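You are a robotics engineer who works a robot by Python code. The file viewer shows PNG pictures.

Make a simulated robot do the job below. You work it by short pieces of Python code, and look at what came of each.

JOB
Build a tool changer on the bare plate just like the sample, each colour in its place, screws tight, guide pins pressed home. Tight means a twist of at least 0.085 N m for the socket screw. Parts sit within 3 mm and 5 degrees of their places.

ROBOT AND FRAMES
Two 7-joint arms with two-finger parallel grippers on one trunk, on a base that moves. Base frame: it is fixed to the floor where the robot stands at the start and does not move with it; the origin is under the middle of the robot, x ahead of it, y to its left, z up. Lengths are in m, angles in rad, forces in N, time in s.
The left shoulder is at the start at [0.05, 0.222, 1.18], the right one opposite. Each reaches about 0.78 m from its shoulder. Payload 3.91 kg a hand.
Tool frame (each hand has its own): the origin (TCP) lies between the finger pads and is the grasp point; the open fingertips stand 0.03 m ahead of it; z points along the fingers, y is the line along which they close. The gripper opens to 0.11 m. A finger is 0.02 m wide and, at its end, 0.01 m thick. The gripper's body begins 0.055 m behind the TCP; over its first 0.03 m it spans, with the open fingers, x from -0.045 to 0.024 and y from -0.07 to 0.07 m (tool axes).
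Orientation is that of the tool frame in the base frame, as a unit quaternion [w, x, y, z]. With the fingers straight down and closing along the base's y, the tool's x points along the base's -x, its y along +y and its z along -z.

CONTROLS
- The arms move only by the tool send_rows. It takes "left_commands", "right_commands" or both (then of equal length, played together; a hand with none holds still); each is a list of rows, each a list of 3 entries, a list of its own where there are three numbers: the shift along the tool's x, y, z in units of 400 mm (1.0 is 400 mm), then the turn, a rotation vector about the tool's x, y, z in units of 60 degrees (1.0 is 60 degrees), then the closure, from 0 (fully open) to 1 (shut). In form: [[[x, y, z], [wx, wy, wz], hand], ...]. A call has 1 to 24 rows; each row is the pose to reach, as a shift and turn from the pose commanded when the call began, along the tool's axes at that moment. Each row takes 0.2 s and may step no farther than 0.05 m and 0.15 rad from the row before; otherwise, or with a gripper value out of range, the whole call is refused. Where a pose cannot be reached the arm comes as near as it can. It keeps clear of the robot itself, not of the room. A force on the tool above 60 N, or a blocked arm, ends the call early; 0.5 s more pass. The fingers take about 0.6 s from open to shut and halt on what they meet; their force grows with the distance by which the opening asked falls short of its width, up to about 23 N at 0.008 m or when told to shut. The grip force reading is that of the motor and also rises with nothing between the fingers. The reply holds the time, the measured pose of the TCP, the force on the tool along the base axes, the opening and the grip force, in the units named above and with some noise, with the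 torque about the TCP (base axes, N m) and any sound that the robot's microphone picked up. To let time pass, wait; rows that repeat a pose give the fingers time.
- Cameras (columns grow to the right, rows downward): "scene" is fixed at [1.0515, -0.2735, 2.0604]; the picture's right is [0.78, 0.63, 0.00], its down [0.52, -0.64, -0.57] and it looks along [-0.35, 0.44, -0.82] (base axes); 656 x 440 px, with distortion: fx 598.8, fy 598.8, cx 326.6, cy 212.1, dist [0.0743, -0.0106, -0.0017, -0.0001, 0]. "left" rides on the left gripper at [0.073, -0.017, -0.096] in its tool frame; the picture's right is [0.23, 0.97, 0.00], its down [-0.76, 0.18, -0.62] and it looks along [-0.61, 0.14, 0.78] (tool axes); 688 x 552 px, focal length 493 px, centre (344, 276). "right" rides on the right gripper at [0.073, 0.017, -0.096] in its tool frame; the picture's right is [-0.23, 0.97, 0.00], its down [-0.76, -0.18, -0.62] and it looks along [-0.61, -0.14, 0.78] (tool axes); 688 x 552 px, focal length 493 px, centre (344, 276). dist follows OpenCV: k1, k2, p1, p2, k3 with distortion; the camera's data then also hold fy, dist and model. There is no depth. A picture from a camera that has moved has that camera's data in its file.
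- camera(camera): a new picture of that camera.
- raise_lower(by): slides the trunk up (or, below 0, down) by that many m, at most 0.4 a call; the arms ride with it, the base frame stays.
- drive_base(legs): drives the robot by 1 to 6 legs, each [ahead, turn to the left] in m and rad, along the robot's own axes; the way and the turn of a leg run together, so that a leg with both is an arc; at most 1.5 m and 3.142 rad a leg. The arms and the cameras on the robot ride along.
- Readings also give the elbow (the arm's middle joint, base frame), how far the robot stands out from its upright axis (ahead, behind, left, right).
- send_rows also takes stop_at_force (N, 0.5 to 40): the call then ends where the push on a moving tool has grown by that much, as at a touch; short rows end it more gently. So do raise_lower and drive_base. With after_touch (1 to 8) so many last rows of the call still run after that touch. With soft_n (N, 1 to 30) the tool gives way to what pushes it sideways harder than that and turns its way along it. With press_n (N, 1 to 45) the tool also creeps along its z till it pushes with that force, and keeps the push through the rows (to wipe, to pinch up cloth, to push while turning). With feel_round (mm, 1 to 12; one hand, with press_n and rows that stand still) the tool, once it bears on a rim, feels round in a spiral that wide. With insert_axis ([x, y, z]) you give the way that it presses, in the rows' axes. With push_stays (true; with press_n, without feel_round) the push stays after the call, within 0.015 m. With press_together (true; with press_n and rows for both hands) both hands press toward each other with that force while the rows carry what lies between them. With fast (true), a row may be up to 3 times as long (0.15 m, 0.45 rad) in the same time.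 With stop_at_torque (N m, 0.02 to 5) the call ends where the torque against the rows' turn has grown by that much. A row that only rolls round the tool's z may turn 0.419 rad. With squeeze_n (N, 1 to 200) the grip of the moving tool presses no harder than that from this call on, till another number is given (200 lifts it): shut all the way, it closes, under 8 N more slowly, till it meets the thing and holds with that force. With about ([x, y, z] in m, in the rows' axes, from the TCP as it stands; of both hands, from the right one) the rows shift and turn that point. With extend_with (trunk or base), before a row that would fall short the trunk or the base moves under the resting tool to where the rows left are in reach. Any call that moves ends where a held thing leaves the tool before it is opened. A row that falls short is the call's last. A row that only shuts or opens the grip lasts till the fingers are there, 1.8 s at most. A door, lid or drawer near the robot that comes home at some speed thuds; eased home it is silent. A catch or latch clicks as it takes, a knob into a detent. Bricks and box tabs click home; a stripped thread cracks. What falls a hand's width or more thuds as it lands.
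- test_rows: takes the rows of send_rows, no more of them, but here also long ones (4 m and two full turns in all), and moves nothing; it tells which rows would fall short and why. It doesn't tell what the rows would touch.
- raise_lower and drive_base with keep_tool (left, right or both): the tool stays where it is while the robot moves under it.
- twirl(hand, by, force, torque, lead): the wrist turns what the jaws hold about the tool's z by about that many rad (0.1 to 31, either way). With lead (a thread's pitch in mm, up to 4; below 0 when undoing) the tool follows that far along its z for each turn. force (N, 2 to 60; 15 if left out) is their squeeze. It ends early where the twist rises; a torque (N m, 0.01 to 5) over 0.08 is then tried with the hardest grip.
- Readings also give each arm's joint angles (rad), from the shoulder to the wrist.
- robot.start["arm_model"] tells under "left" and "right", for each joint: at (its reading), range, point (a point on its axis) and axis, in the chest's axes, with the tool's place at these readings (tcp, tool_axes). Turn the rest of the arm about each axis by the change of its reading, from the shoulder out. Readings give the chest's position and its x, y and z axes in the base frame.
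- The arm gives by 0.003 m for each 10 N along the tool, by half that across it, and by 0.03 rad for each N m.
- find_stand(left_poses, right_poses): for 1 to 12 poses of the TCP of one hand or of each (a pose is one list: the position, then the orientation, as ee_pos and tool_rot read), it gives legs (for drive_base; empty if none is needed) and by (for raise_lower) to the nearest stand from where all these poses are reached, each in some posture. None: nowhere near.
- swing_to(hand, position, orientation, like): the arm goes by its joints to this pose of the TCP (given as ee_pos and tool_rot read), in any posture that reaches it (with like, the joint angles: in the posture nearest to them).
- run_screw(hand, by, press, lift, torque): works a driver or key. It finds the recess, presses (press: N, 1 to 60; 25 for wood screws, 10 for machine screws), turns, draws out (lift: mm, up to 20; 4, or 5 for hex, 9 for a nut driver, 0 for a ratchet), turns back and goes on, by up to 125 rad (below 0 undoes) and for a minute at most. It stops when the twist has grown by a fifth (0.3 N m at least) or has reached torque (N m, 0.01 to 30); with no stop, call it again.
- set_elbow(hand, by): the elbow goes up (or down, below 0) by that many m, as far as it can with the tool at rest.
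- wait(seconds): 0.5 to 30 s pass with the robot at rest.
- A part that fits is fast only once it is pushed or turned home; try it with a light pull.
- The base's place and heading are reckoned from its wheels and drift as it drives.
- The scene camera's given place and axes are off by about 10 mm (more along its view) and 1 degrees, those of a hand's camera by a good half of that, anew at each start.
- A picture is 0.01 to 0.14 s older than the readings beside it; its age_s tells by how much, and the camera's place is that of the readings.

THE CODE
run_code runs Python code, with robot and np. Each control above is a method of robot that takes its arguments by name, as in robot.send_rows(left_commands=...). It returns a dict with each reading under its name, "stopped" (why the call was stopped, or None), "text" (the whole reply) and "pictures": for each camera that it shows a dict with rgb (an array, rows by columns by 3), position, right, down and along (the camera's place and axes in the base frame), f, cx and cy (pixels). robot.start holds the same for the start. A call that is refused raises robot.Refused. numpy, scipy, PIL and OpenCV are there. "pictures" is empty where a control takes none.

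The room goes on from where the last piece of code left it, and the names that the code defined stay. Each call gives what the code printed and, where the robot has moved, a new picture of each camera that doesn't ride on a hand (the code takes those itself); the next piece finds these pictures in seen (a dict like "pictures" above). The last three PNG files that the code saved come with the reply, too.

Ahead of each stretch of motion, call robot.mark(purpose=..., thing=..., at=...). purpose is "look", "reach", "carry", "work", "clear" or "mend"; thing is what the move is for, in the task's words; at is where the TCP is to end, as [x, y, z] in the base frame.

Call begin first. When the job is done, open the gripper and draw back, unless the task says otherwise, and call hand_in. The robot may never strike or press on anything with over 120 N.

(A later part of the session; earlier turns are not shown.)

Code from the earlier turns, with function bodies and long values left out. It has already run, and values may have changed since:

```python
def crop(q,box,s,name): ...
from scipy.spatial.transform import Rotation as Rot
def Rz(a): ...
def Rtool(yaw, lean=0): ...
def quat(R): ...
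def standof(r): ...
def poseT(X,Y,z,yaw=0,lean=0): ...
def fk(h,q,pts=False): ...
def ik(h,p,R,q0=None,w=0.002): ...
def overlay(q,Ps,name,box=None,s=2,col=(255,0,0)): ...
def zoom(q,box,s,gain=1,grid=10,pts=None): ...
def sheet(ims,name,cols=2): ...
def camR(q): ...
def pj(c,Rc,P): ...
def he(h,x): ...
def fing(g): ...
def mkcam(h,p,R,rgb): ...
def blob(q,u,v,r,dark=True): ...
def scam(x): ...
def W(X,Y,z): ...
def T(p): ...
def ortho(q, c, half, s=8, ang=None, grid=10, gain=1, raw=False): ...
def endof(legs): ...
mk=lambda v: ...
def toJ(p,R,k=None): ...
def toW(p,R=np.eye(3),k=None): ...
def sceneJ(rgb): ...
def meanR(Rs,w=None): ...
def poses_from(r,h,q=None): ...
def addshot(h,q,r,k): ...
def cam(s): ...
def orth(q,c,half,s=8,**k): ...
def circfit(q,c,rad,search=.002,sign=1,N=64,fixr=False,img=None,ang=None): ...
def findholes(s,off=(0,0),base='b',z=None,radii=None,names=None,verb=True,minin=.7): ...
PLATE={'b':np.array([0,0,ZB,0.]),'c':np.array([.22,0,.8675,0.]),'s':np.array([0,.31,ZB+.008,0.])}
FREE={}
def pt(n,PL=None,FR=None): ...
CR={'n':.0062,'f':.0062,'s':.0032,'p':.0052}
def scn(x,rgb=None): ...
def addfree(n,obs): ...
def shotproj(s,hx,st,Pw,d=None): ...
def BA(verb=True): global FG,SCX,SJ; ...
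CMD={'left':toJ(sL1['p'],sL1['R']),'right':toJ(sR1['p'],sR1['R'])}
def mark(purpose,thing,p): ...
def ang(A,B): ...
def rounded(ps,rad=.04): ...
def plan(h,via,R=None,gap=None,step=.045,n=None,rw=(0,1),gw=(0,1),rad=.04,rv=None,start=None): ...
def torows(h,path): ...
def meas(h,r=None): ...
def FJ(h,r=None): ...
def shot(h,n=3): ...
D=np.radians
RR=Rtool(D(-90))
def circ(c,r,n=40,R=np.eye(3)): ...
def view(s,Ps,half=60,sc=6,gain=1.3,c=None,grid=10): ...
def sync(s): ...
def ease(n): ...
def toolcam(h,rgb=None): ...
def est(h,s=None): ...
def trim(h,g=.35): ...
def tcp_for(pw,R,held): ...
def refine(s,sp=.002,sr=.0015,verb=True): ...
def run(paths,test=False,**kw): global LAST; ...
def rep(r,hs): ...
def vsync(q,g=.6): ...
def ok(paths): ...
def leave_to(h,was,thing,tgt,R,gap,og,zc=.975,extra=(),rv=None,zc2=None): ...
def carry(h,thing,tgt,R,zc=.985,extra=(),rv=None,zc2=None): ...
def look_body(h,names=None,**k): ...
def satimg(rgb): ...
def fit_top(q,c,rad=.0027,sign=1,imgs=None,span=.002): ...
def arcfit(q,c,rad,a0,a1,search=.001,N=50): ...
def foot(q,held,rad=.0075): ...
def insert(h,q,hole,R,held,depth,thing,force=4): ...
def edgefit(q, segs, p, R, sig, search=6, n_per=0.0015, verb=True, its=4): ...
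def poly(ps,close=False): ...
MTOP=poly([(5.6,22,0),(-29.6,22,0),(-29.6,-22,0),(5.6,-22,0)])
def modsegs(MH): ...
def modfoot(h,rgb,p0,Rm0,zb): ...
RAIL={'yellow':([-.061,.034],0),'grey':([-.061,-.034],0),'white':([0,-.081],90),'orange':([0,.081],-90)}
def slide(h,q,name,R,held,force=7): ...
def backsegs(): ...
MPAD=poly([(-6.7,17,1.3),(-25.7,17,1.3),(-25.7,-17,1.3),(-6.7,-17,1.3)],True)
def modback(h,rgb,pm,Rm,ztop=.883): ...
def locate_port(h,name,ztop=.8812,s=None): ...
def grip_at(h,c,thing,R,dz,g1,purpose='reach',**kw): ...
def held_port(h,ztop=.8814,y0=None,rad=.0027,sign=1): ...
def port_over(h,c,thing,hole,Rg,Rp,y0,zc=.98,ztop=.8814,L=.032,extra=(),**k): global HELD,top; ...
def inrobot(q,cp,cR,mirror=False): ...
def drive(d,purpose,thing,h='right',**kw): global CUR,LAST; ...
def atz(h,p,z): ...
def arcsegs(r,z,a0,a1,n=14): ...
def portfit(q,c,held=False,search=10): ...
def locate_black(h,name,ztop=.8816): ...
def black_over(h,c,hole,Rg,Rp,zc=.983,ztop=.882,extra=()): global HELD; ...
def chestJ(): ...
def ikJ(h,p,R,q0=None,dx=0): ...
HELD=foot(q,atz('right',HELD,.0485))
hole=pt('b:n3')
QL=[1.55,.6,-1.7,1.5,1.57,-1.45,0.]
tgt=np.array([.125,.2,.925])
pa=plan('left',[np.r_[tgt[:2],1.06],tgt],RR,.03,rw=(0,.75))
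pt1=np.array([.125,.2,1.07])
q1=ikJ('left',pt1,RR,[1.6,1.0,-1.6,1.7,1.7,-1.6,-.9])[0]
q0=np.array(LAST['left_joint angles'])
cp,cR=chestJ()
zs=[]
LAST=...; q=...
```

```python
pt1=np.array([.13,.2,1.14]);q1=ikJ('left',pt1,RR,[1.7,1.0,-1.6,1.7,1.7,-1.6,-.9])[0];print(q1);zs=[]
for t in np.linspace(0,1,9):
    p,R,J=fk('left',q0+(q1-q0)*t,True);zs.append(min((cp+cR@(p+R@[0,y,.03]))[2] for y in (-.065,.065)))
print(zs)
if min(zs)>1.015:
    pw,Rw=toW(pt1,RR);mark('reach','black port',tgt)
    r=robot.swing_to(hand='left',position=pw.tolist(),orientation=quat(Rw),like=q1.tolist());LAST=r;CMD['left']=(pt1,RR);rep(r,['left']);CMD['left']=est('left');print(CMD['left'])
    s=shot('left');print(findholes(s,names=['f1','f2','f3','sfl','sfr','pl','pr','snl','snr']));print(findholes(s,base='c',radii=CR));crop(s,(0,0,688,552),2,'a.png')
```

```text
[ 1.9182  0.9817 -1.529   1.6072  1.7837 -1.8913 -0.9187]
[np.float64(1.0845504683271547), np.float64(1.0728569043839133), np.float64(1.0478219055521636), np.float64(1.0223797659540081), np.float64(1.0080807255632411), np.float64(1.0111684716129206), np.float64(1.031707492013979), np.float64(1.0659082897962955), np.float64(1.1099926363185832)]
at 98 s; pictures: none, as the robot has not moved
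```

```python
def swingclear(pt1):
    q1=ikJ('left',pt1,RR,[1.75,.9,-1.55,1.0,1.7,-1.8,-1.5])[0];ds=[]
    for t in np.linspace(0,1,17):
        p,R=fk('left',q0+(q1-q0)*t);dd=[]
        for y in (-.065,.065):
            f=cp+cR@(p+R@[0,y,.03]);dd.append(np.linalg.norm(f-np.clip(f,[.057,.24,0],[.064,.381,.983])))
        ds.append(min(dd))
    return q1,min(ds)
pt1=np.array([.2,.346,1.14]);q1,dmin=swingclear(pt1);print(q1,dmin)
if dmin>.045:
    tgt=np.r_[FREE['blue3'][:2],.925]
    pw,Rw=toW(pt1,RR);mark('reach','blue port',tgt)
    r=robot.swing_to(hand='left',position=pw.tolist(),orientation=quat(Rw),like=q1.tolist());LAST=r;CMD['left']=(pt1,RR);rep(r,['left']);CMD['left']=est('left');print(CMD['left'])
```

```text
[ 1.8998  0.8746 -1.581   0.8964  1.5844 -1.8916 -1.5599] 0.016910361484020142
at 98 s; pictures: none, as the robot has not moved
```

```python
def swingclear(pt1,seed):
    q1,e,_=ikJ('left',pt1,RR,seed);ds=[]
    for t in np.linspace(0,1,17):
        p,R=fk('left',q0+(q1-q0)*t);dd=[]
        for y in (-.065,.065):
            f=cp+cR@(p+R@[0,y,.03]);dd.append(np.linalg.norm(f-np.clip(f,[.057,.24,0],[.064,.381,.983])))
        ds.append(min(dd))
    return q1,e,min(ds)
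for p1 in [(.13,.2,1.1),(.13,.2,1.14),(.13,.2,1.18),(.15,.17,1.14)]:
    for j1 in (1.0,1.4,1.8):
        print(p1,swingclear(np.array(p1),[j1,1.0,-j1+.6,1.7,1.9,-1.6,-.9]))
```

```text
(0.13, 0.2, 1.1) (array([ 1.5418,  0.9815, -1.1396,  1.6714,  1.5964, -1.9771, -0.8911]), np.float64(2.2700732368805923e-05), np.float64(0.025759212006831636))
(0.13, 0.2, 1.1) (array([ 1.5421,  0.9815, -1.14  ,  1.6713,  1.5966, -1.9771, -0.8911]), np.float64(7.01045895795704e-06), np.float64(0.02574155941795564))
(0.13, 0.2, 1.1) (array([ 1.7434,  1.0144, -1.4161,  1.6712,  1.6961, -1.8601, -0.9005]), np.float64(1.858562633811918e-06), np.float64(0.023080583820009447))
(0.13, 0.2, 1.14) (array([ 1.7684,  0.9695, -1.3203,  1.6074,  1.7078, -1.9771, -0.9023]), np.float64(3.3231316240799966e-05), np.float64(0.03457853617886188))
(0.13, 0.2, 1.14) (array([ 1.7687,  0.9695, -1.3207,  1.6073,  1.7079, -1.9771, -0.9024]), np.float64(1.69604362049657e-05), np.float64(0.03456329312043061))
(0.13, 0.2, 1.14) (array([ 1.8197,  0.9756, -1.3921,  1.6072,  1.7343, -1.9473, -0.9073]), np.float64(4.4044966831876625e-06), np.float64(0.03388557720817389))
(0.13, 0.2, 1.18) (array([ 1.9861,  0.9339, -1.5039,  1.5242,  1.8144, -1.9771, -0.9336]), np.float64(4.402828077877232e-05), np.float64(0.03989363576823344))
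(0.13, 0.2, 1.18) (array([ 1.9863,  0.9339, -1.5042,  1.5241,  1.8145, -1.9771, -0.9337]), np.float64(2.7632426733938417e-05), np.float64(0.039871054297083715))
(0.13, 0.2, 1.18) (array([ 1.9866,  0.9338, -1.5046,  1.5239,  1.8147, -1.9771, -0.9337]), np.float64(1.1787122626008849e-05), np.float64(0.03984825281463936))
(0.15, 0.17, 1.14) (array([ 1.7449,  0.8579, -1.2975,  1.5382,  1.6802, -1.9771, -0.864 ]), np.float64(2.797456050066308e-05), np.float64(0.027544534393399874))
(0.15, 0.17, 1.14) (array([ 1.7452,  0.8578, -1.2978,  1.5381,  1.6804, -1.9771, -0.864 ]), np.float64(1.4576258524755357e-05), np.float64(0.027526496205499764))
(0.15, 0.17, 1.14) (array([ 1.8248,  0.869 , -1.4148,  1.538 ,  1.7322, -1.9231, -0.872 ]), np.float64(6.3318788866062394e-06), np.float64(0.024277940613270155))
at 98 s; pictures: none, as the robot has not moved
```

```python
pt1=np.array([.128,.2,1.145]);q1,e,dmin=swingclear(pt1,[1.85,1.0,-1.35,1.7,1.9,-1.6,-.9]);print(q1,dmin);tgt=np.array([.125,.2,.925])
pw,Rw=toW(pt1,RR);mark('reach','black port',tgt)
try:
    r=robot.swing_to(hand='left',position=pw.tolist(),orientation=quat(Rw),like=q1.tolist());LAST=r;CMD['left']=(pt1,RR);rep(r,['left']);CMD['left']=est('left');print(CMD['left'])
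    s=shot('left');print(findholes(s,names=['f1','f2','f3','sfl','sfr','pl','pr','snl','snr']));print(findholes(s,base='c',radii=CR));crop(s,(0,0,688,552),2,'a.png')
except robot.Refused as e: print('refused',e)
```

```text
[ 1.9003  0.9807 -1.4867  1.6071  1.7768 -1.9184 -0.9122] 0.03463542922391998
left t 102.8 p [ 128.3  199.5 1145.2] err [ 0.3 -0.5  0.2] [ 4. -2. -1.] F [-0.3 -0.3  0.1] T [0.05, 0.0, 0.01] gap 0.11 0.1 q [ 1.91  0.98 -1.5   1.61  1.78 -1.91 -0.91] trunk 0.068
(array([0.1285, 0.1989, 1.145 ]), array([[ 0.0008,  1.    ,  0.0007],
       [ 1.    , -0.0008,  0.0039],
       [ 0.0039,  0.0007, -1.    ]]))
b snr [-0.17 -1.57] 2.52 1.0
b f1 [-0.05 -1.45] 7.26 1.0
b f2 [ 0.01 -1.4 ] 7.27 1.0
b f3 [-0.01 -1.33] 7.3 1.0
b sfr [ 0.04 -1.49] 2.59 1.0
b sfl [-0.11 -1.28] 2.72 1.0
b pr [-0.   -1.56] 4.48 1.0
[[-0.1714 -1.5699]
 [-0.0458 -1.4489]
 [ 0.0096 -1.3967]
 [-0.0127 -1.3336]
 [ 0.0426 -1.4938]
 [-0.1134 -1.2822]
 [-0.0033 -1.563 ]]
c n0 [ 0.21 -1.5 ] 6.06 1.0
c n1 [ 0.27 -1.36] 6.07 1.0
c n2 [ 0.21 -1.27] 6.17 1.0
c n3 [ 0.24 -1.2 ] 6.18 1.0
c snr [ 0.22 -1.23] 2.93 1.0
c snl [-0.   -1.15] 2.99 1.0
c f0 [ 0.51 -1.27] 6.09 1.0
c f1 [ 0.45 -1.22] 6.13 1.0
c f2 [ 0.45 -1.14] 6.24 1.0
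c f3 [ 0.31 -1.09] 6.2 1.0
c sfr [ 0.41 -1.08] 2.91 0.97
c sfl [ 0.34 -1.08] 3.12 1.0
c pr [ 0.34 -1.26] 5.1 1.0
c pl [ 0.26 -1.14] 5.19 1.0
[[ 0.2097 -1.4967]
 [ 0.2699 -1.3565]
 [ 0.2085 -1.2737]
 [ 0.2383 -1.2044]
 [ 0.219  -1.2279]
 [-0.0016 -1.1457]
 [ 0.506  -1.2656]
 [ 0.4509 -1.218 ]
 [ 0.4507 -1.1354]
 [ 0.3123 -1.089 ]
 [ 0.4092 -1.0768]
 [ 0.3355 -1.0804]
 [ 0.344  -1.2559]
 [ 0.2635 -1.1352]]
at 103 s; pictures: scene, a.png
```

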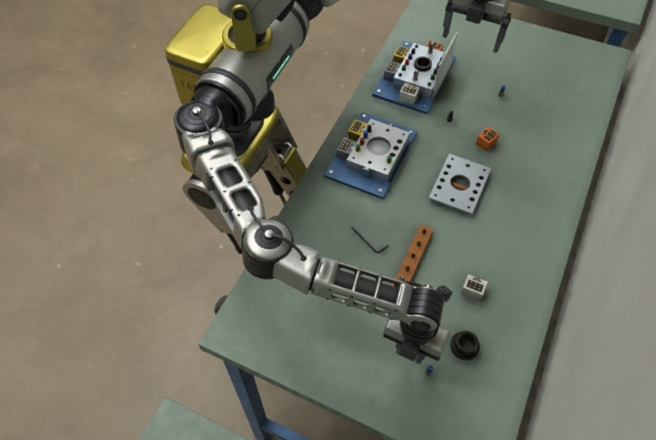

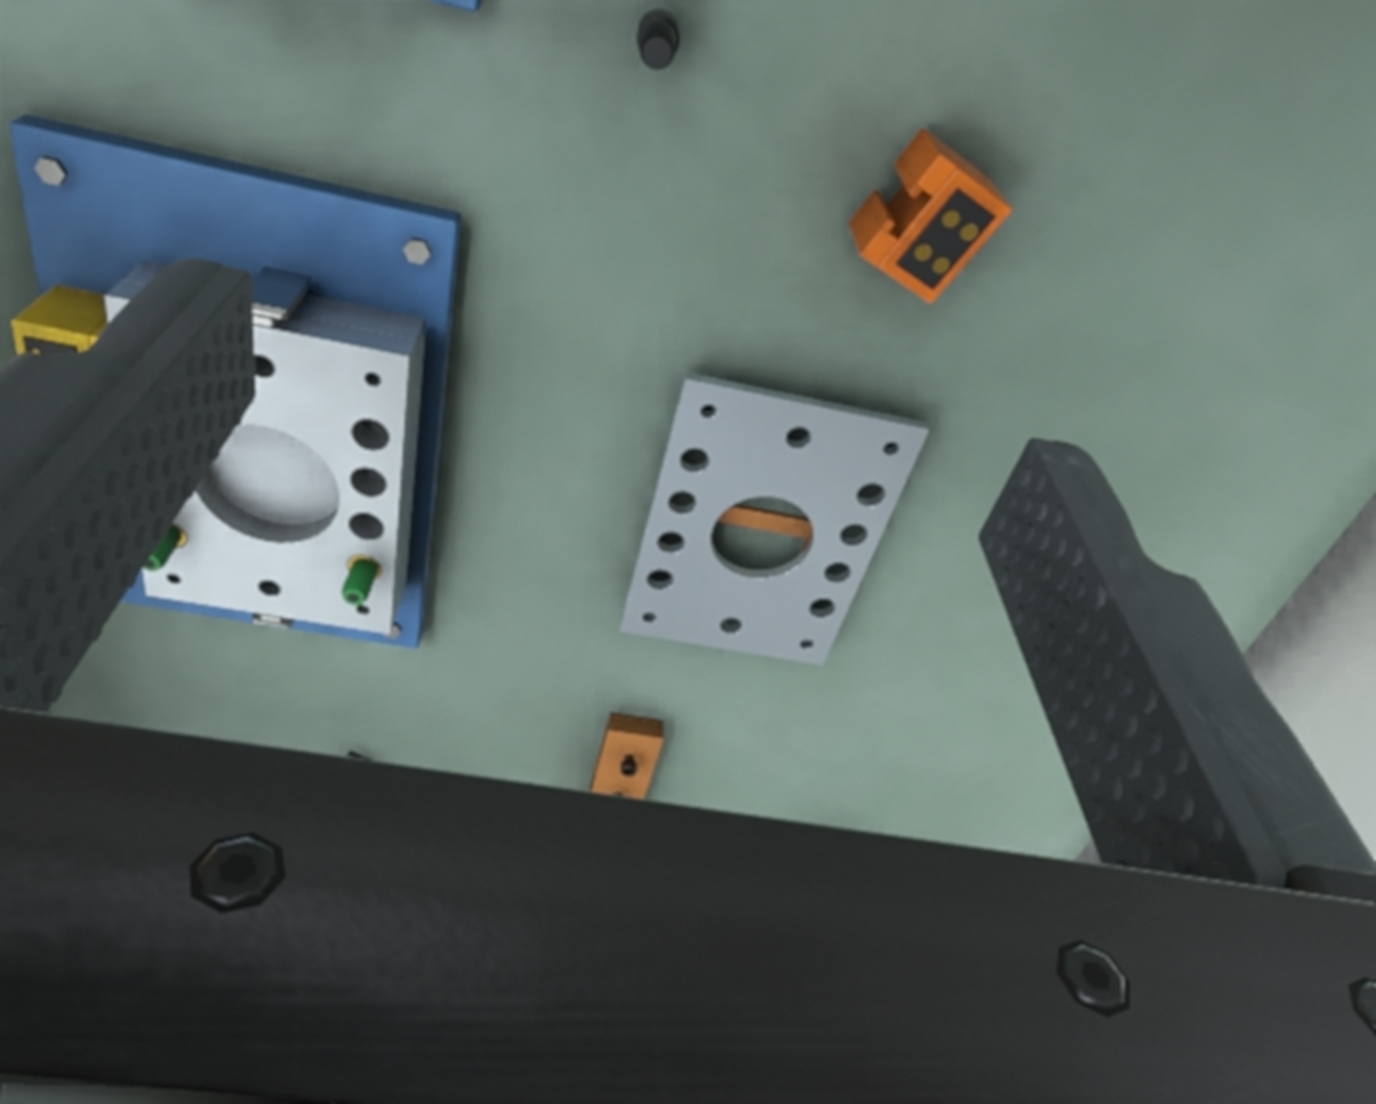

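```python
s['obs']['black2']=np.array([328.3,24.3]);s['obs']['orange']=np.array([472.8,120.8]);sL2=s
BA();ZB=PLATE['b'][2];vsync(refine(s));print(FREE['black2'],FREE['orange'])
tgt=np.r_[FREE['black2'][:2],.925];pa=plan('left',[tgt],RR,.03,gw=(0,.5));ok({'left':pa});r=run({'left':pa})
s,c=locate_black('left','black2')
```

```text
rms 0.44 max 2.3
L [ 0.16  4.46  2.95 -5.75 -1.55 -4.76] [0.17 0.13 0.53 0.83 1.04 1.13]
R [ 1.13  3.64  3.82  1.73 -2.64  0.05] [0.14 0.16 0.52 0.74 0.58 1.01]
FG [ 0.0096  0.0299  0.023   0.0249 -0.0628] zb 0.8937 0.0005 {0: array([0.5437, 0.5646, 0.2321]), 1: array([0.5491, 0.5585, 0.2227]), 2: array([0.549 , 0.5579, 0.224 ])} {'c': array([ 0.2199, -0.    ,  0.8656, -0.0005])}
refine 23 [-0.36  0.89 -0.82 -0.86 -0.36  0.18] px 0.09 vs cmd [-0.02  0.88 -0.6 ] [-0.7 -0.6 -0.4]
[0.1258 0.1988 0.8779] [0.2427 0.1616 0.8836]
every row is in reach
left t 104.7 p [126.6 197.9 925.1] err [ 0.8 -0.9  0.1] [-0.  0.  1.] F [ 0.3 -0.5  1. ] T [0.0, 0.02, 0.02] gap 0.0297 0.0 q [ 1.51  1.06 -1.68  1.76  1.51 -1.42 -0.88] trunk 0.068
edgefit [ 0.18  0.63 -0.    0.    0.   -0.  ] inl 0.86
[0.1259 0.1994 0.8816] [ -0.0855   0.9674 -43.417 ]
at 105 s; pictures: scene, a.png
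```

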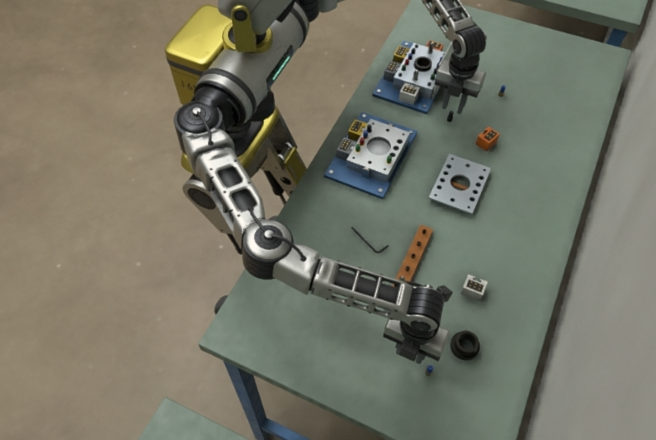

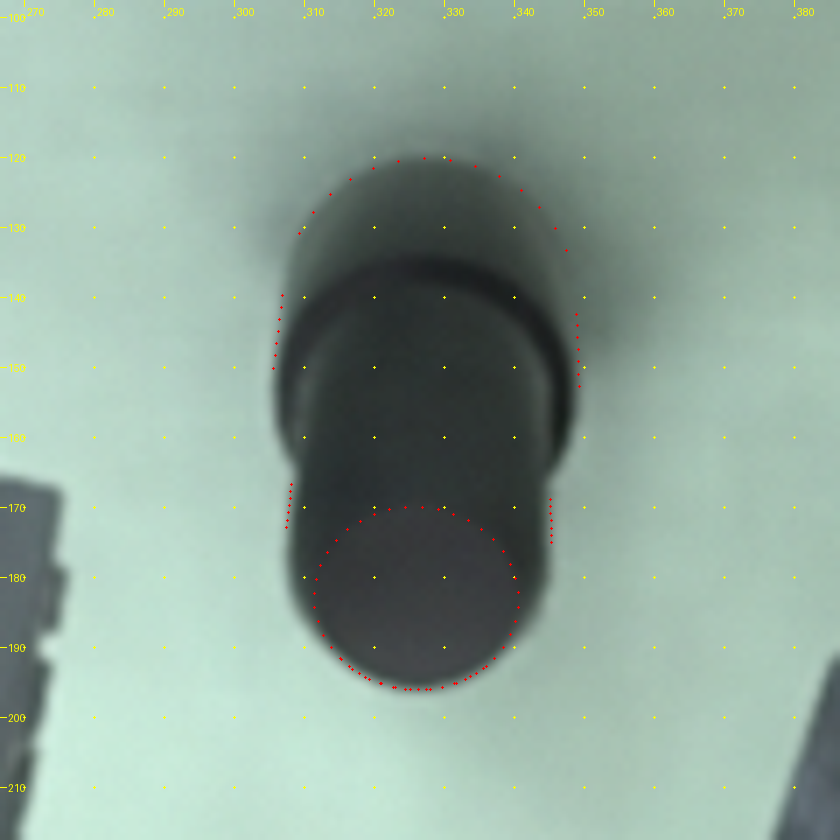

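```python
s,q=black_over('left',c,'f1',RR,RR,zc=.975,ztop=.8817)
```

```text
left t 106.2 p [126.1 199.2 898.4] err [ 0.2 -0.3  0.5] [-7. -3. -0.] F [-0.6 -0.8 -0.2] T [0.04, -0.03, 0.0] gap 0.011 23.1 q [ 1.46  1.05 -1.69  1.74  1.48 -1.36 -0.88] trunk 0.068
edgefit [ 0.13  0.33  0.    0.    0.   -0.  ] inl 1.0
[0.0005 0.0001 0.0486]
every row is in reach
left t 108.6 p [ 41.8 -12.7 948.2] err [-0.1 -0.2  1. ] [-1.  7. -0.] F [-0.2  0.7  0.5] T [0.01, -0.04, 0.0] gap 0.011 23.6 q [ 1.56  0.61 -1.67  2.06  1.51 -1.48 -0.12] trunk 0.068
refine 3 [ 0.22  0.7  -0.49 -0.37 -0.13  1.75] px 0.05 vs cmd [ 0.02 -0.3   0.63] [-0.7  6.3  1.6]
foot shift [-0.14  0.21  0.  ] 0.92
[ 0.0007 -0.0001  0.0486] [-0.4214 -0.1274  5.632 ]
at 109 s; pictures: scene, b.png, a.png
```

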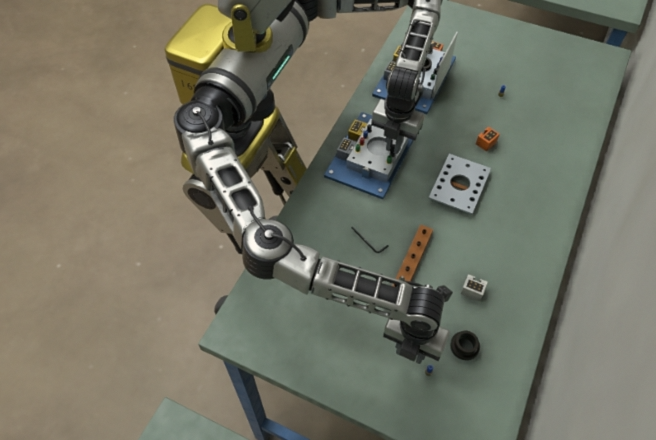

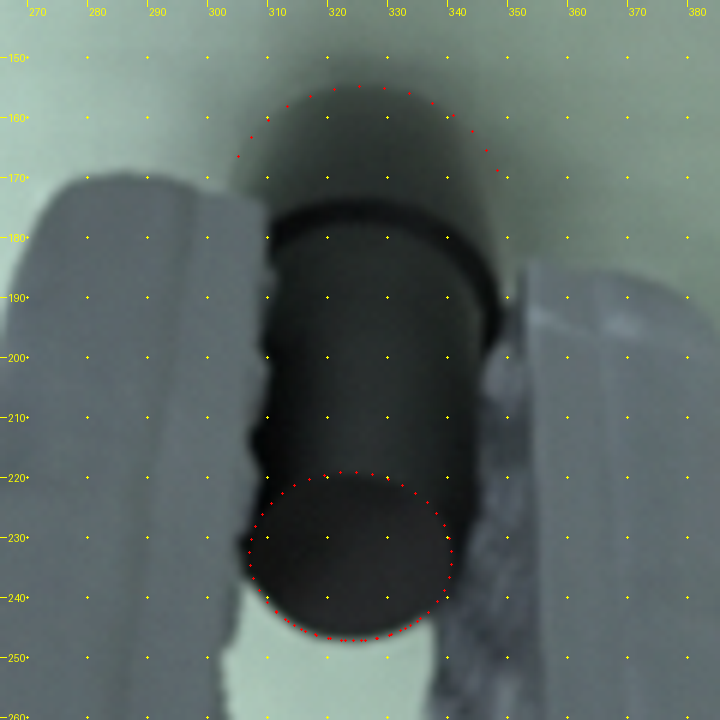

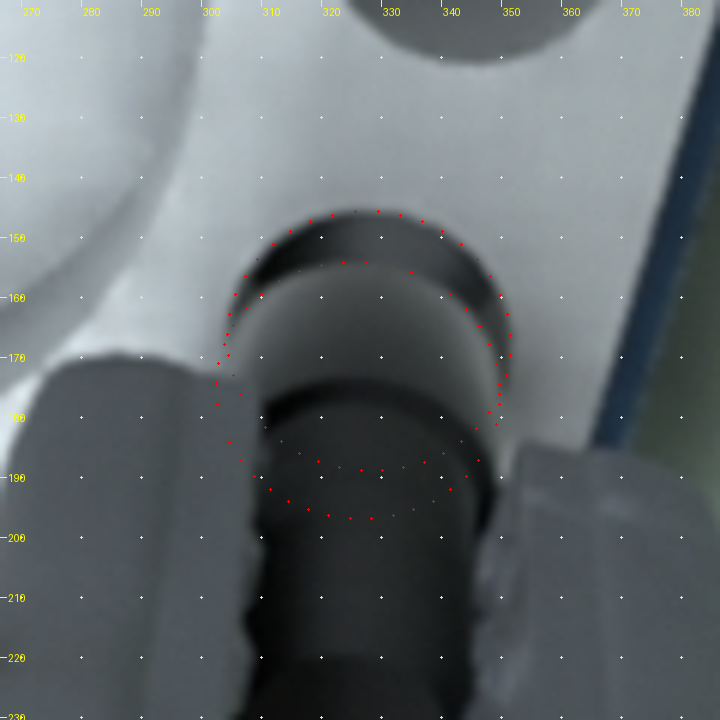

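```python
s,q,d=insert('left',q,pt('b:f1'),RR,HELD,.012,'black port',force=7)
```

```text
left t 110.2 p [ 42.5 -12.4 930. ] err [0.4 0.2 1.3] [ 2. -3.  1.] F [-0.2  1.9  4.7] T [0.02, 0.01, -0.01] gap 0.011 22.7 q [ 1.52  0.61 -1.7   2.06  1.46 -1.45 -0.12] trunk 0.068
refine 3 [-0.33  0.38 -0.29 -0.15 -0.26  0.31] px 0.03 vs cmd [-0.23  0.07  1.99] [ 2.8 -3.5  1.4]
foot at [ -0.06   0.21 -11.51]
at 110 s; pictures: scene, a.png
```

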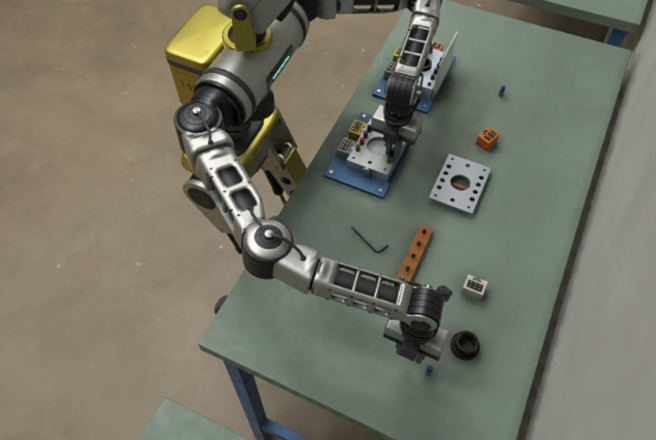

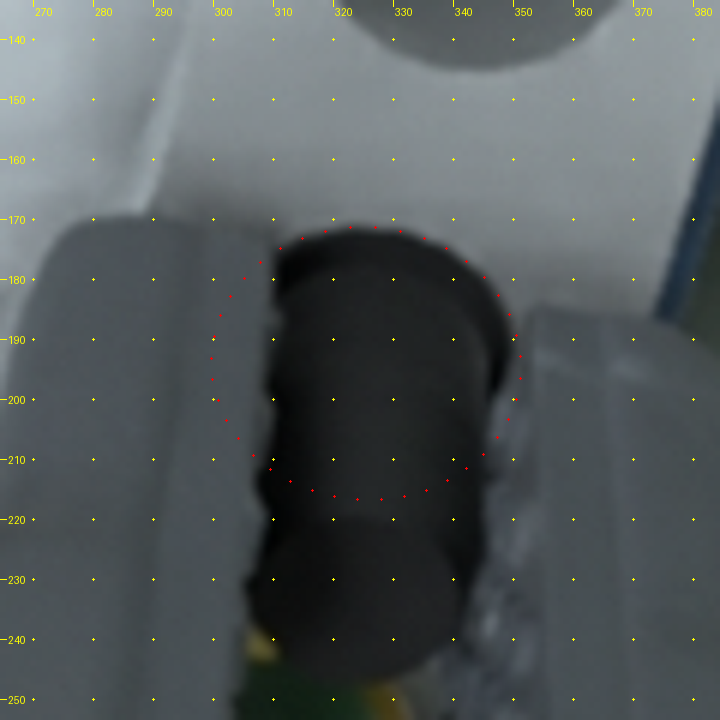

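```python
def vsync(q,g=.5):
    h=q['hand'];F=FJ(h);F=F*(np.abs(F)>1.5)
    CMD[h]=(q['p']-F*[.00015,.00015,.0003],meanR([CMD[h][1],q['R']],[1-g,g]))
vsync(q,0.01)
r=leave_to('left','black port','blue port',np.r_[FREE['blue3'][:2],.925],RR,.03,.022,zc=.968)
s,c=locate_port('left','blue3',ztop=.8817)
```

```text
every row is in reach
left t 111.2 p [ 42.5 -12.4 930. ] err [0.7 0.4 0.7] [ 1. -1.  1.] F [ 0.2 -0.5 -0.4] T [-0.02, 0.0, 0.0] gap 0.0219 0.1 q [ 1.52  0.61 -1.7   2.06  1.46 -1.45 -0.12] trunk 0.068
left t 114.3 p [224.6 346.1 923.2] err [ 0.5  0.5 -1.8] [-7. -1. -0.] F [-0.2 -0.4 -0.2] T [0.01, 0.0, 0.0] gap 0.031 0.1 q [ 1.46  0.87 -1.6   0.88  1.59 -1.44 -1.57] trunk 0.068
blue3 (array([0.2229, 0.3444, 0.8817]), np.float64(0.002574866910890853), np.float64(1.0)) off [ -1.3  -1.  -42.7]
at 114 s; pictures: scene, a.png
```

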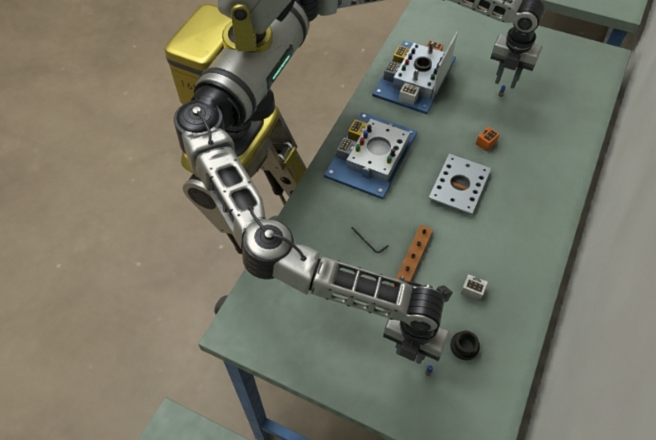

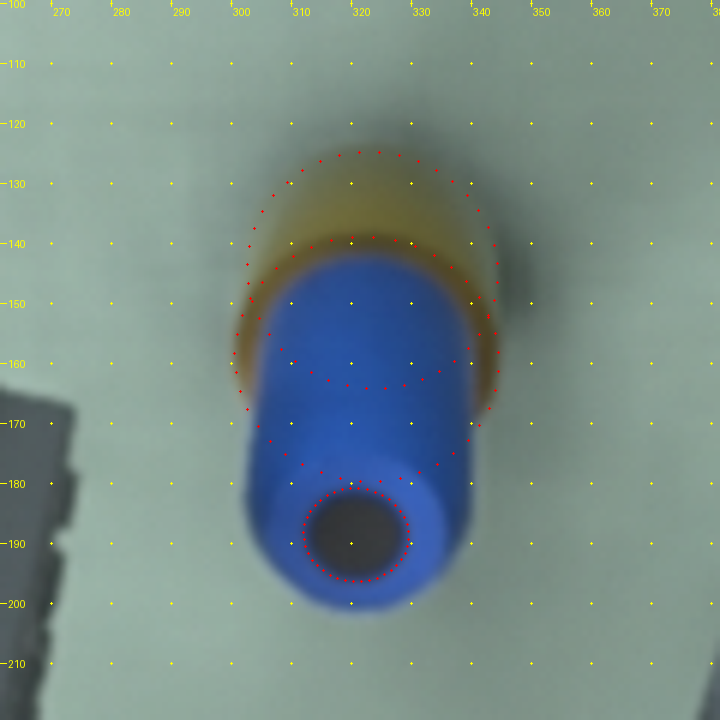

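```python
s,q=port_over('left',c,'blue port','f3',RR,RR,0.0,zc=.975,ztop=.8815)
```

```text
left t 115.9 p [222.5 344.  897.5] err [-0.4 -0.4 -0.7] [-7. -1. -0.] F [-0.5 -0.7  0.2] T [0.02, 0.0, 0.02] gap 0.0111 22.4 q [ 1.44  0.86 -1.65  0.87  1.63 -1.37 -1.57] trunk 0.068
held top [-0.61  0.25 16.2 ] (np.float64(0.0023095052674903123), np.float64(1.0)) uv [323.7376 237.438 ] [ 0.84  0.   14.05]
every row is in reach
left t 118.9 p [ 43.3  37.3 948. ] err [1.5 0.8 1.1] [-2. -1. -1.] F [-0.3 -0.7 -0.5] T [-0.03, -0.01, 0.02] gap 0.0104 23.0 q [ 1.55  0.79 -1.67  2.13  1.5  -1.48 -0.24] trunk 0.068
refine 5 [-0.63  0.45 -0.1  -0.91  0.82  0.57] px 0.04 vs cmd [0.69 0.8  0.61] [-2.7  0.5 -0.9]
foot shift [-0.22  0.76  0.  ] 1.0
[0.0002 0.     0.0482] [0.4472 1.4297 5.6072]
at 119 s; pictures: scene, b.png, a.png
```

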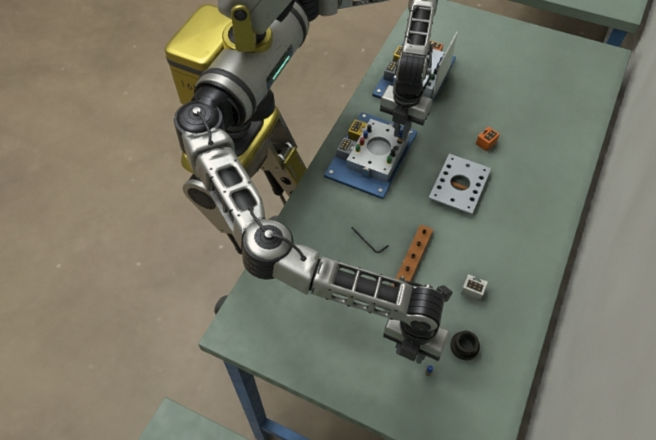

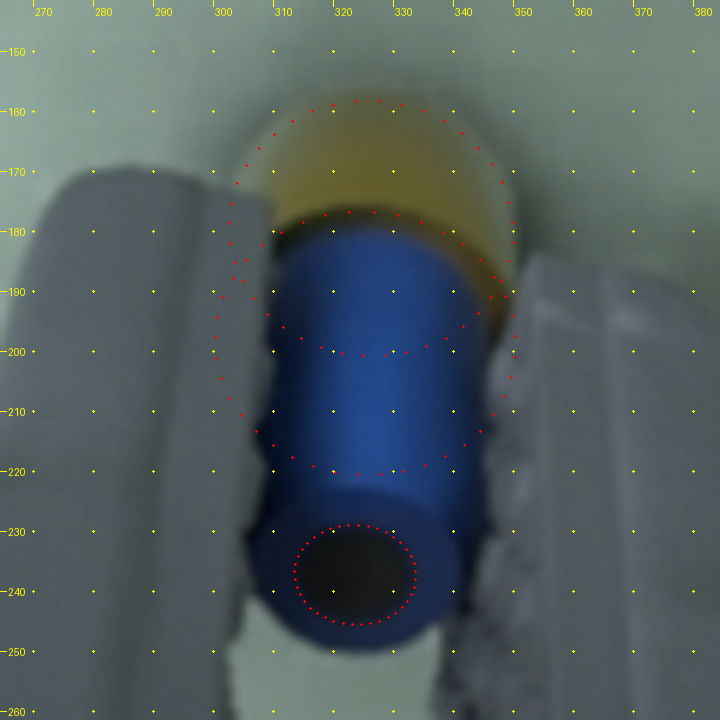

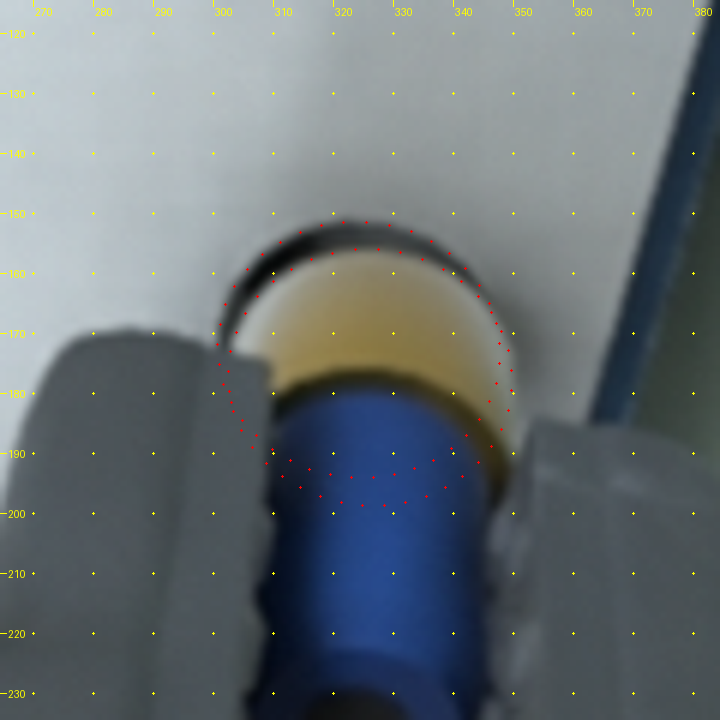

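```python
HELD[1]+=.0001
s,q,d=insert('left',q,pt('b:f3'),RR,HELD,.012,'blue port',force=7)
qo=refine(sL2,verb=False);Rm=Rz(D(158));pm=np.r_[FREE['orange'][:2],.8833]+Rm@[.0162,0,0]
pm,Rm,M=edgefit(qo,MTOP[:2]+MPAD,pm,Rm,[.003,.003,.0001,1e-4,1e-4,.05],search=3);print(pm,Rot.from_matrix(Rm).as_rotvec(degrees=True))
view(qo,[M],50,6).save('b.png')
```

```text
left t 120.6 p [ 41.6  36.  928.4] err [-0.2  0.2  0. ] [-2. -1. -0.] F [1.3 1.8 4.1] T [0.02, 0.02, 0.0] gap 0.0104 22.7 q [ 1.51  0.78 -1.7   2.12  1.45 -1.45 -0.23] trunk 0.068
refine 2 [-0.15 -0.19  0.01 -0.01  0.08  0.21] px 0.01 vs cmd [-0.12 -0.21  0.51] [-0.8 -1.3 -1.5]
foot at [ -0.05  -0.25 -12.99]
edgefit [-1.28  0.27 -0.03  0.    0.   33.55] inl 0.94
[0.2264 0.168  0.8833] [  0.0001  -0.0001 159.9224]
at 121 s; pictures: scene, a.png, b.png
```

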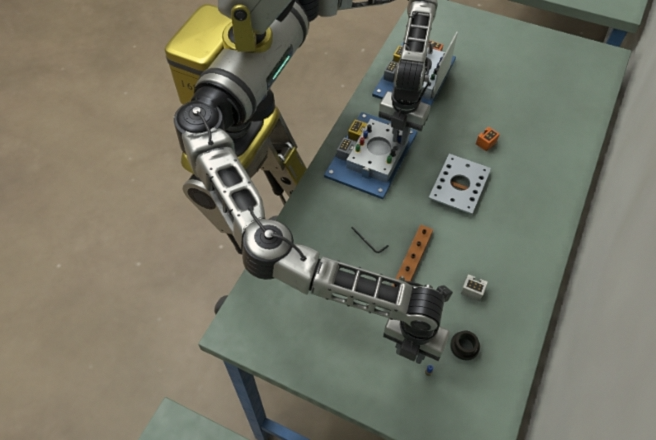

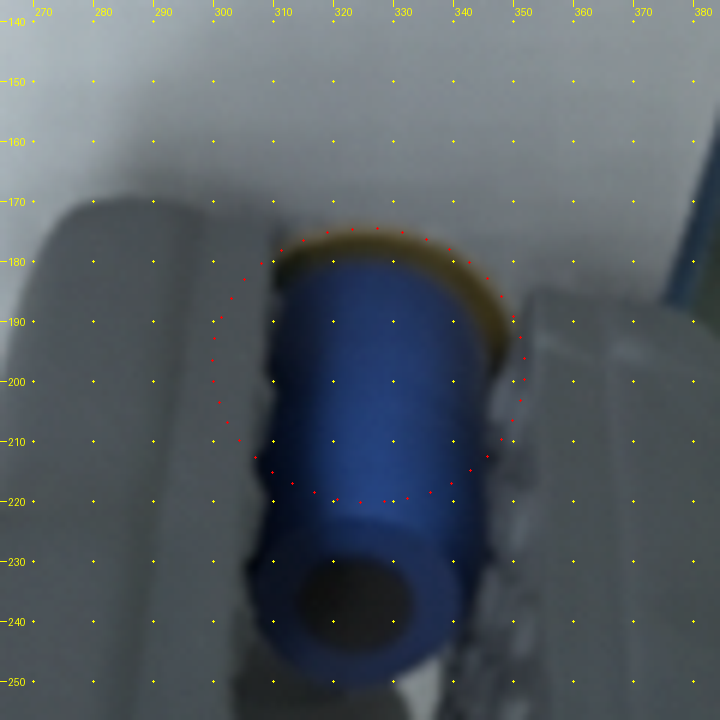

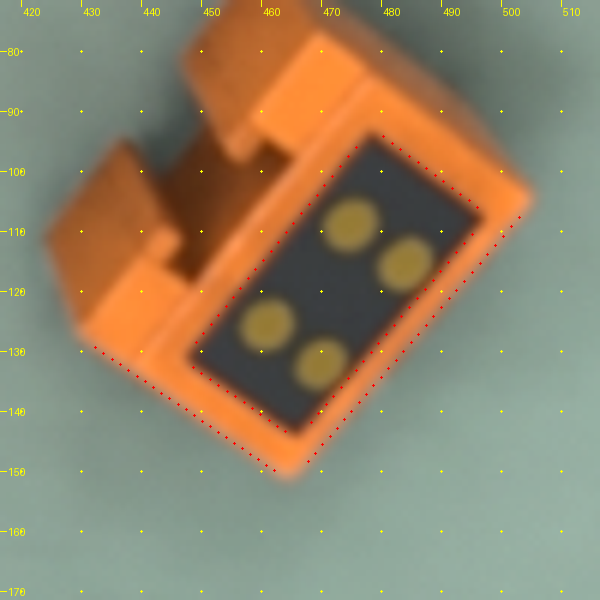

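```python
RO=Rtool(D(-20));tgt=np.r_[(pm+Rm@[-.012,0,0])[:2],.93]
r=leave_to('left','blue port','orange module',tgt,RO,.066,.022,zc=.968)
s=shot('left');trim('left');q=mkcam('left',*CMD['left'],s['rgb'])
pm,Rm,M=edgefit(q,MTOP+MPAD[:3]+modsegs(34),pm,Rm,[.003,.003,.0001,1e-4,1e-4,.05],search=8,its=6);print(pm,Rot.from_matrix(Rm).as_rotvec(degrees=True),q['p'])
view(q,[M],100,4).save('a.png')
```

```text
every row is in reach
left t 121.6 p [ 41.6  36.  928.4] err [-0.1  0.7  0.8] [-1.  2. -2.] F [-0.4 -0.4 -0.5] T [0.03, 0.01, 0.0] gap 0.0217 0.1 q [ 1.51  0.78 -1.7   2.12  1.45 -1.45 -0.23] trunk 0.069
left t 124.9 p [236.8 163.7 929. ] err [-0.9 -0.1 -1. ] [ 2.  6. -1.] F [-0.7 -0.3 -0.3] T [0.0, -0.01, -0.02] gap 0.0663 0.0 q [ 1.49  0.67 -1.62  1.18  1.55 -1.46  0.15] trunk 0.069
edgefit [ 2.69 -0.51 -0.47 -0.    0.    2.09] inl 0.78
[0.2291 0.1674 0.8828] [  0.0003   0.0002 160.0419] [0.2371 0.1641 0.9295]
at 125 s; pictures: scene, a.png
```

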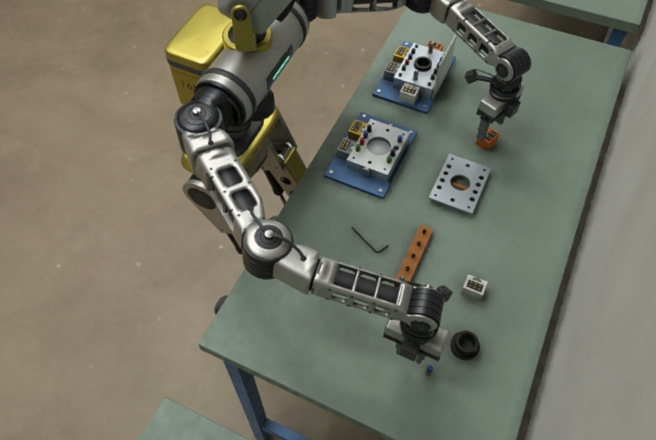

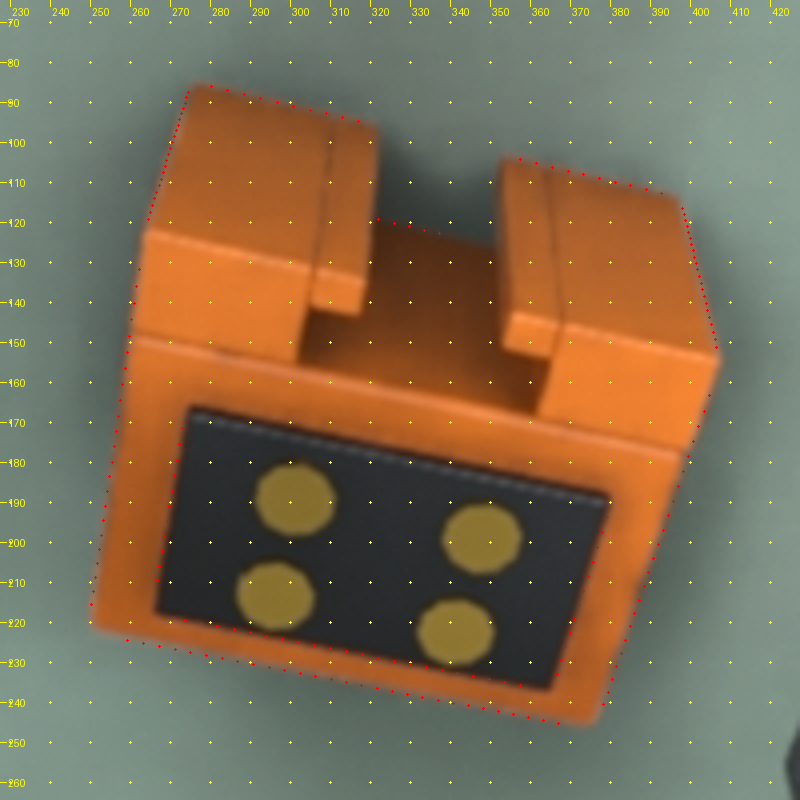

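```python
r=grip_at('left',pm+Rm@[-.012,0,0],'orange module',RO,.010,.054);assert abs(LAST['left_finger_gap']-.043)<.001
s=shot('left');p,R=CMD['left'];zb=p[2]-.8488
HELD,HR,M=modfoot('left',s['rgb'],np.array([.012,0,zb]),R.T@Rm,zb);print(HELD);view(toolcam('left',s['rgb']),[M],100,4).save('b.png')
hole=np.r_[RAIL['orange'][0],ZB];RP=meanR([Rz(D(-90))@HR.T,Rtool(D(90))]);print(Rot.from_matrix(RP@Rtool(D(90)).T).as_rotvec())
r=carry('left','orange module',tcp_for(hole+[0,.001,.007],RP,HELD),RP,zc=.97)
s,q=look_body('left');print((q['p']+q['R']@HELD-hole)*1e3)
overlay(q,[hole+[y,x,0] for x in(-.0008,.0008) for y in (-.0078,.0078)],'a.png')
```

```text
left t 126.8 p [240.1 164.1 891.8] err [-0.3  0.7 -1. ] [ 2.  8. -1.] F [ 0.5 -0.4  0.3] T [-0.02, 0.0, -0.02] gap 0.0431 23.0 q [ 1.44  0.64 -1.66  1.12  1.55 -1.38  0.13] trunk 0.069
edgefit [0.7  0.12 0.   0.31 1.66 8.26] inl 0.93
[0.0127 0.0001 0.0436]
[-0.0004  0.      0.0033]
every row is in reach
left t 131.8 p [  0.9  94.3 944.6] err [ 0.8 -0.4  0.3] [ 3. -3. -2.] F [ 1.2  0.2 -0.1] T [-0.02, -0.02, 0.02] gap 0.0431 23.1 q [ 1.53  1.05 -1.68  2.33  1.45 -1.48  2.84] trunk 0.069
refine 3 [-0.42 -1.22 -0.32 -0.    0.31 -0.78] px 0.03 vs cmd [ 0.06 -1.88  0.29] [ 3.4 -1.6 -3.3]
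[ 0.0933 -0.7292  7.2445]
at 132 s; pictures: scene, b.png, a.png
```

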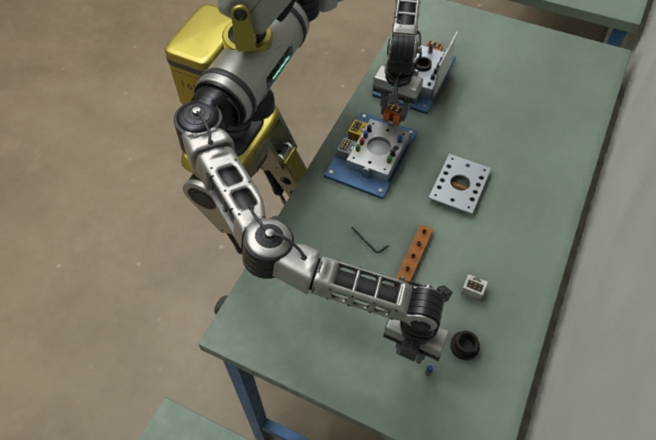

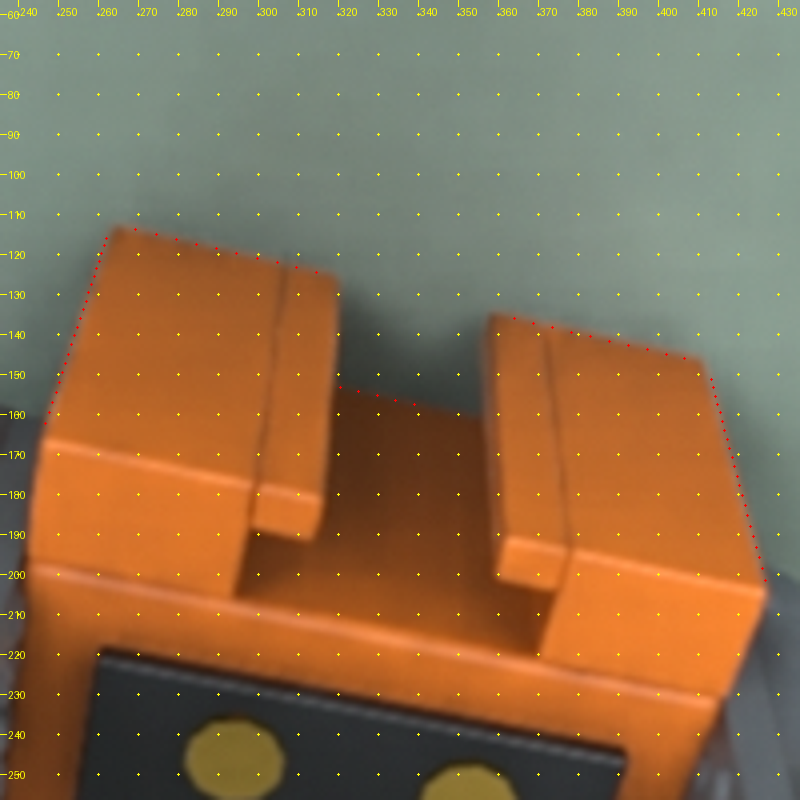

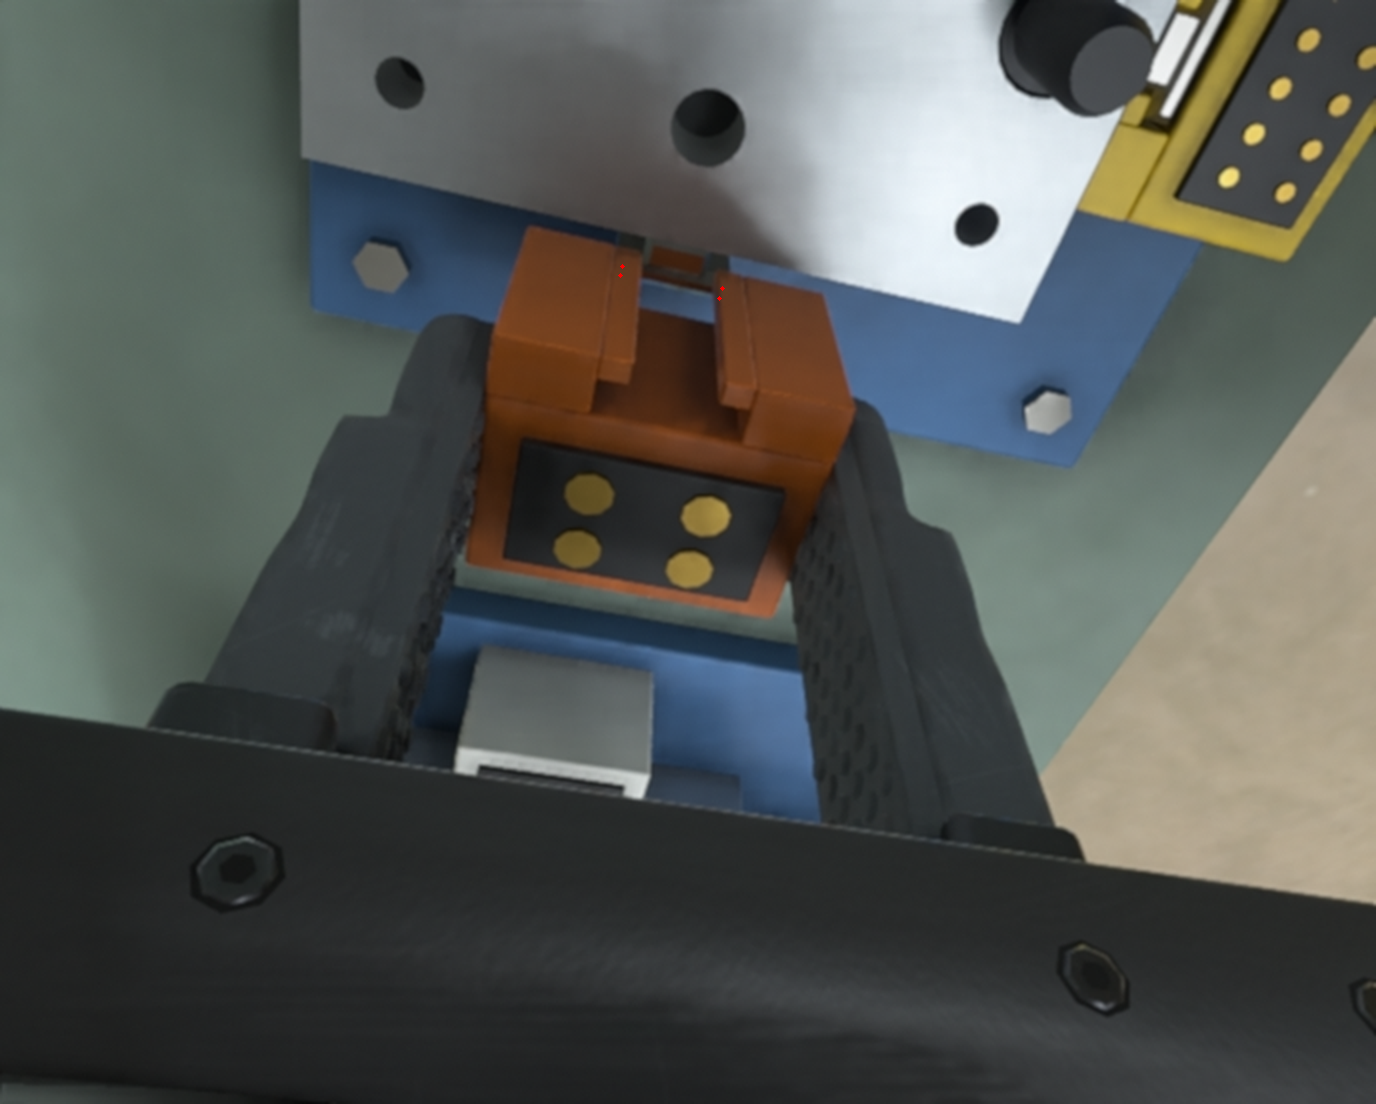

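```python
s,q,d=slide('left',q,'orange',RP,HELD)
BA();ZB=PLATE['b'][2];vsync(refine(s))
```

```text
left t 134.8 p [ -0.4  94.8 904.7] err [-0.5  1.1  5.4] [-3. -5.  6.] F [0.3 0.3 1.1] T [-0.03, 0.04, -0.03] gap 0.0431 22.5 q [ 1.43  1.04 -1.73  2.3   1.33 -1.4   2.85] trunk 0.068
  stopped: stopped in row 12 (left hand): the force on the tool changed by as much as was asked; the commanded pose now lies on the row's line, as far along as the tool got []
refine 3 [ 0.52 -1.88  0.05 -0.01  0.62 -0.79] px 0.02 vs cmd [ 0.23 -1.87  0.04] [-4.3 -3.3  4.3]
foot at [  0.5   -0.32 -33.09]
rms 0.47 max 2.5
L [ 0.4   4.42  2.79 -5.96 -1.78 -4.81] [0.15 0.12 0.53 0.77 0.87 0.96]
R [ 1.28  3.67  3.68  1.68 -2.83  0.14] [0.13 0.15 0.53 0.73 0.58 0.93]
FG [ 0.0097  0.0299  0.0231  0.025  -0.063 ] zb 0.8939 0.0005 {0: array([0.5435, 0.5646, 0.2321]), 1: array([0.5491, 0.5585, 0.2226]), 2: array([0.549 , 0.5581, 0.2239])} {'c': array([ 0.2199,  0.    ,  0.8659, -0.0004])}
refine 3 [ 0.59 -1.44  0.09 -0.01  0.58 -0.93] px 0.02 vs cmd [-0.02  0.22  0.04] [-2.2 -1.7  2.2]
at 135 s; pictures: scene, a.png
```

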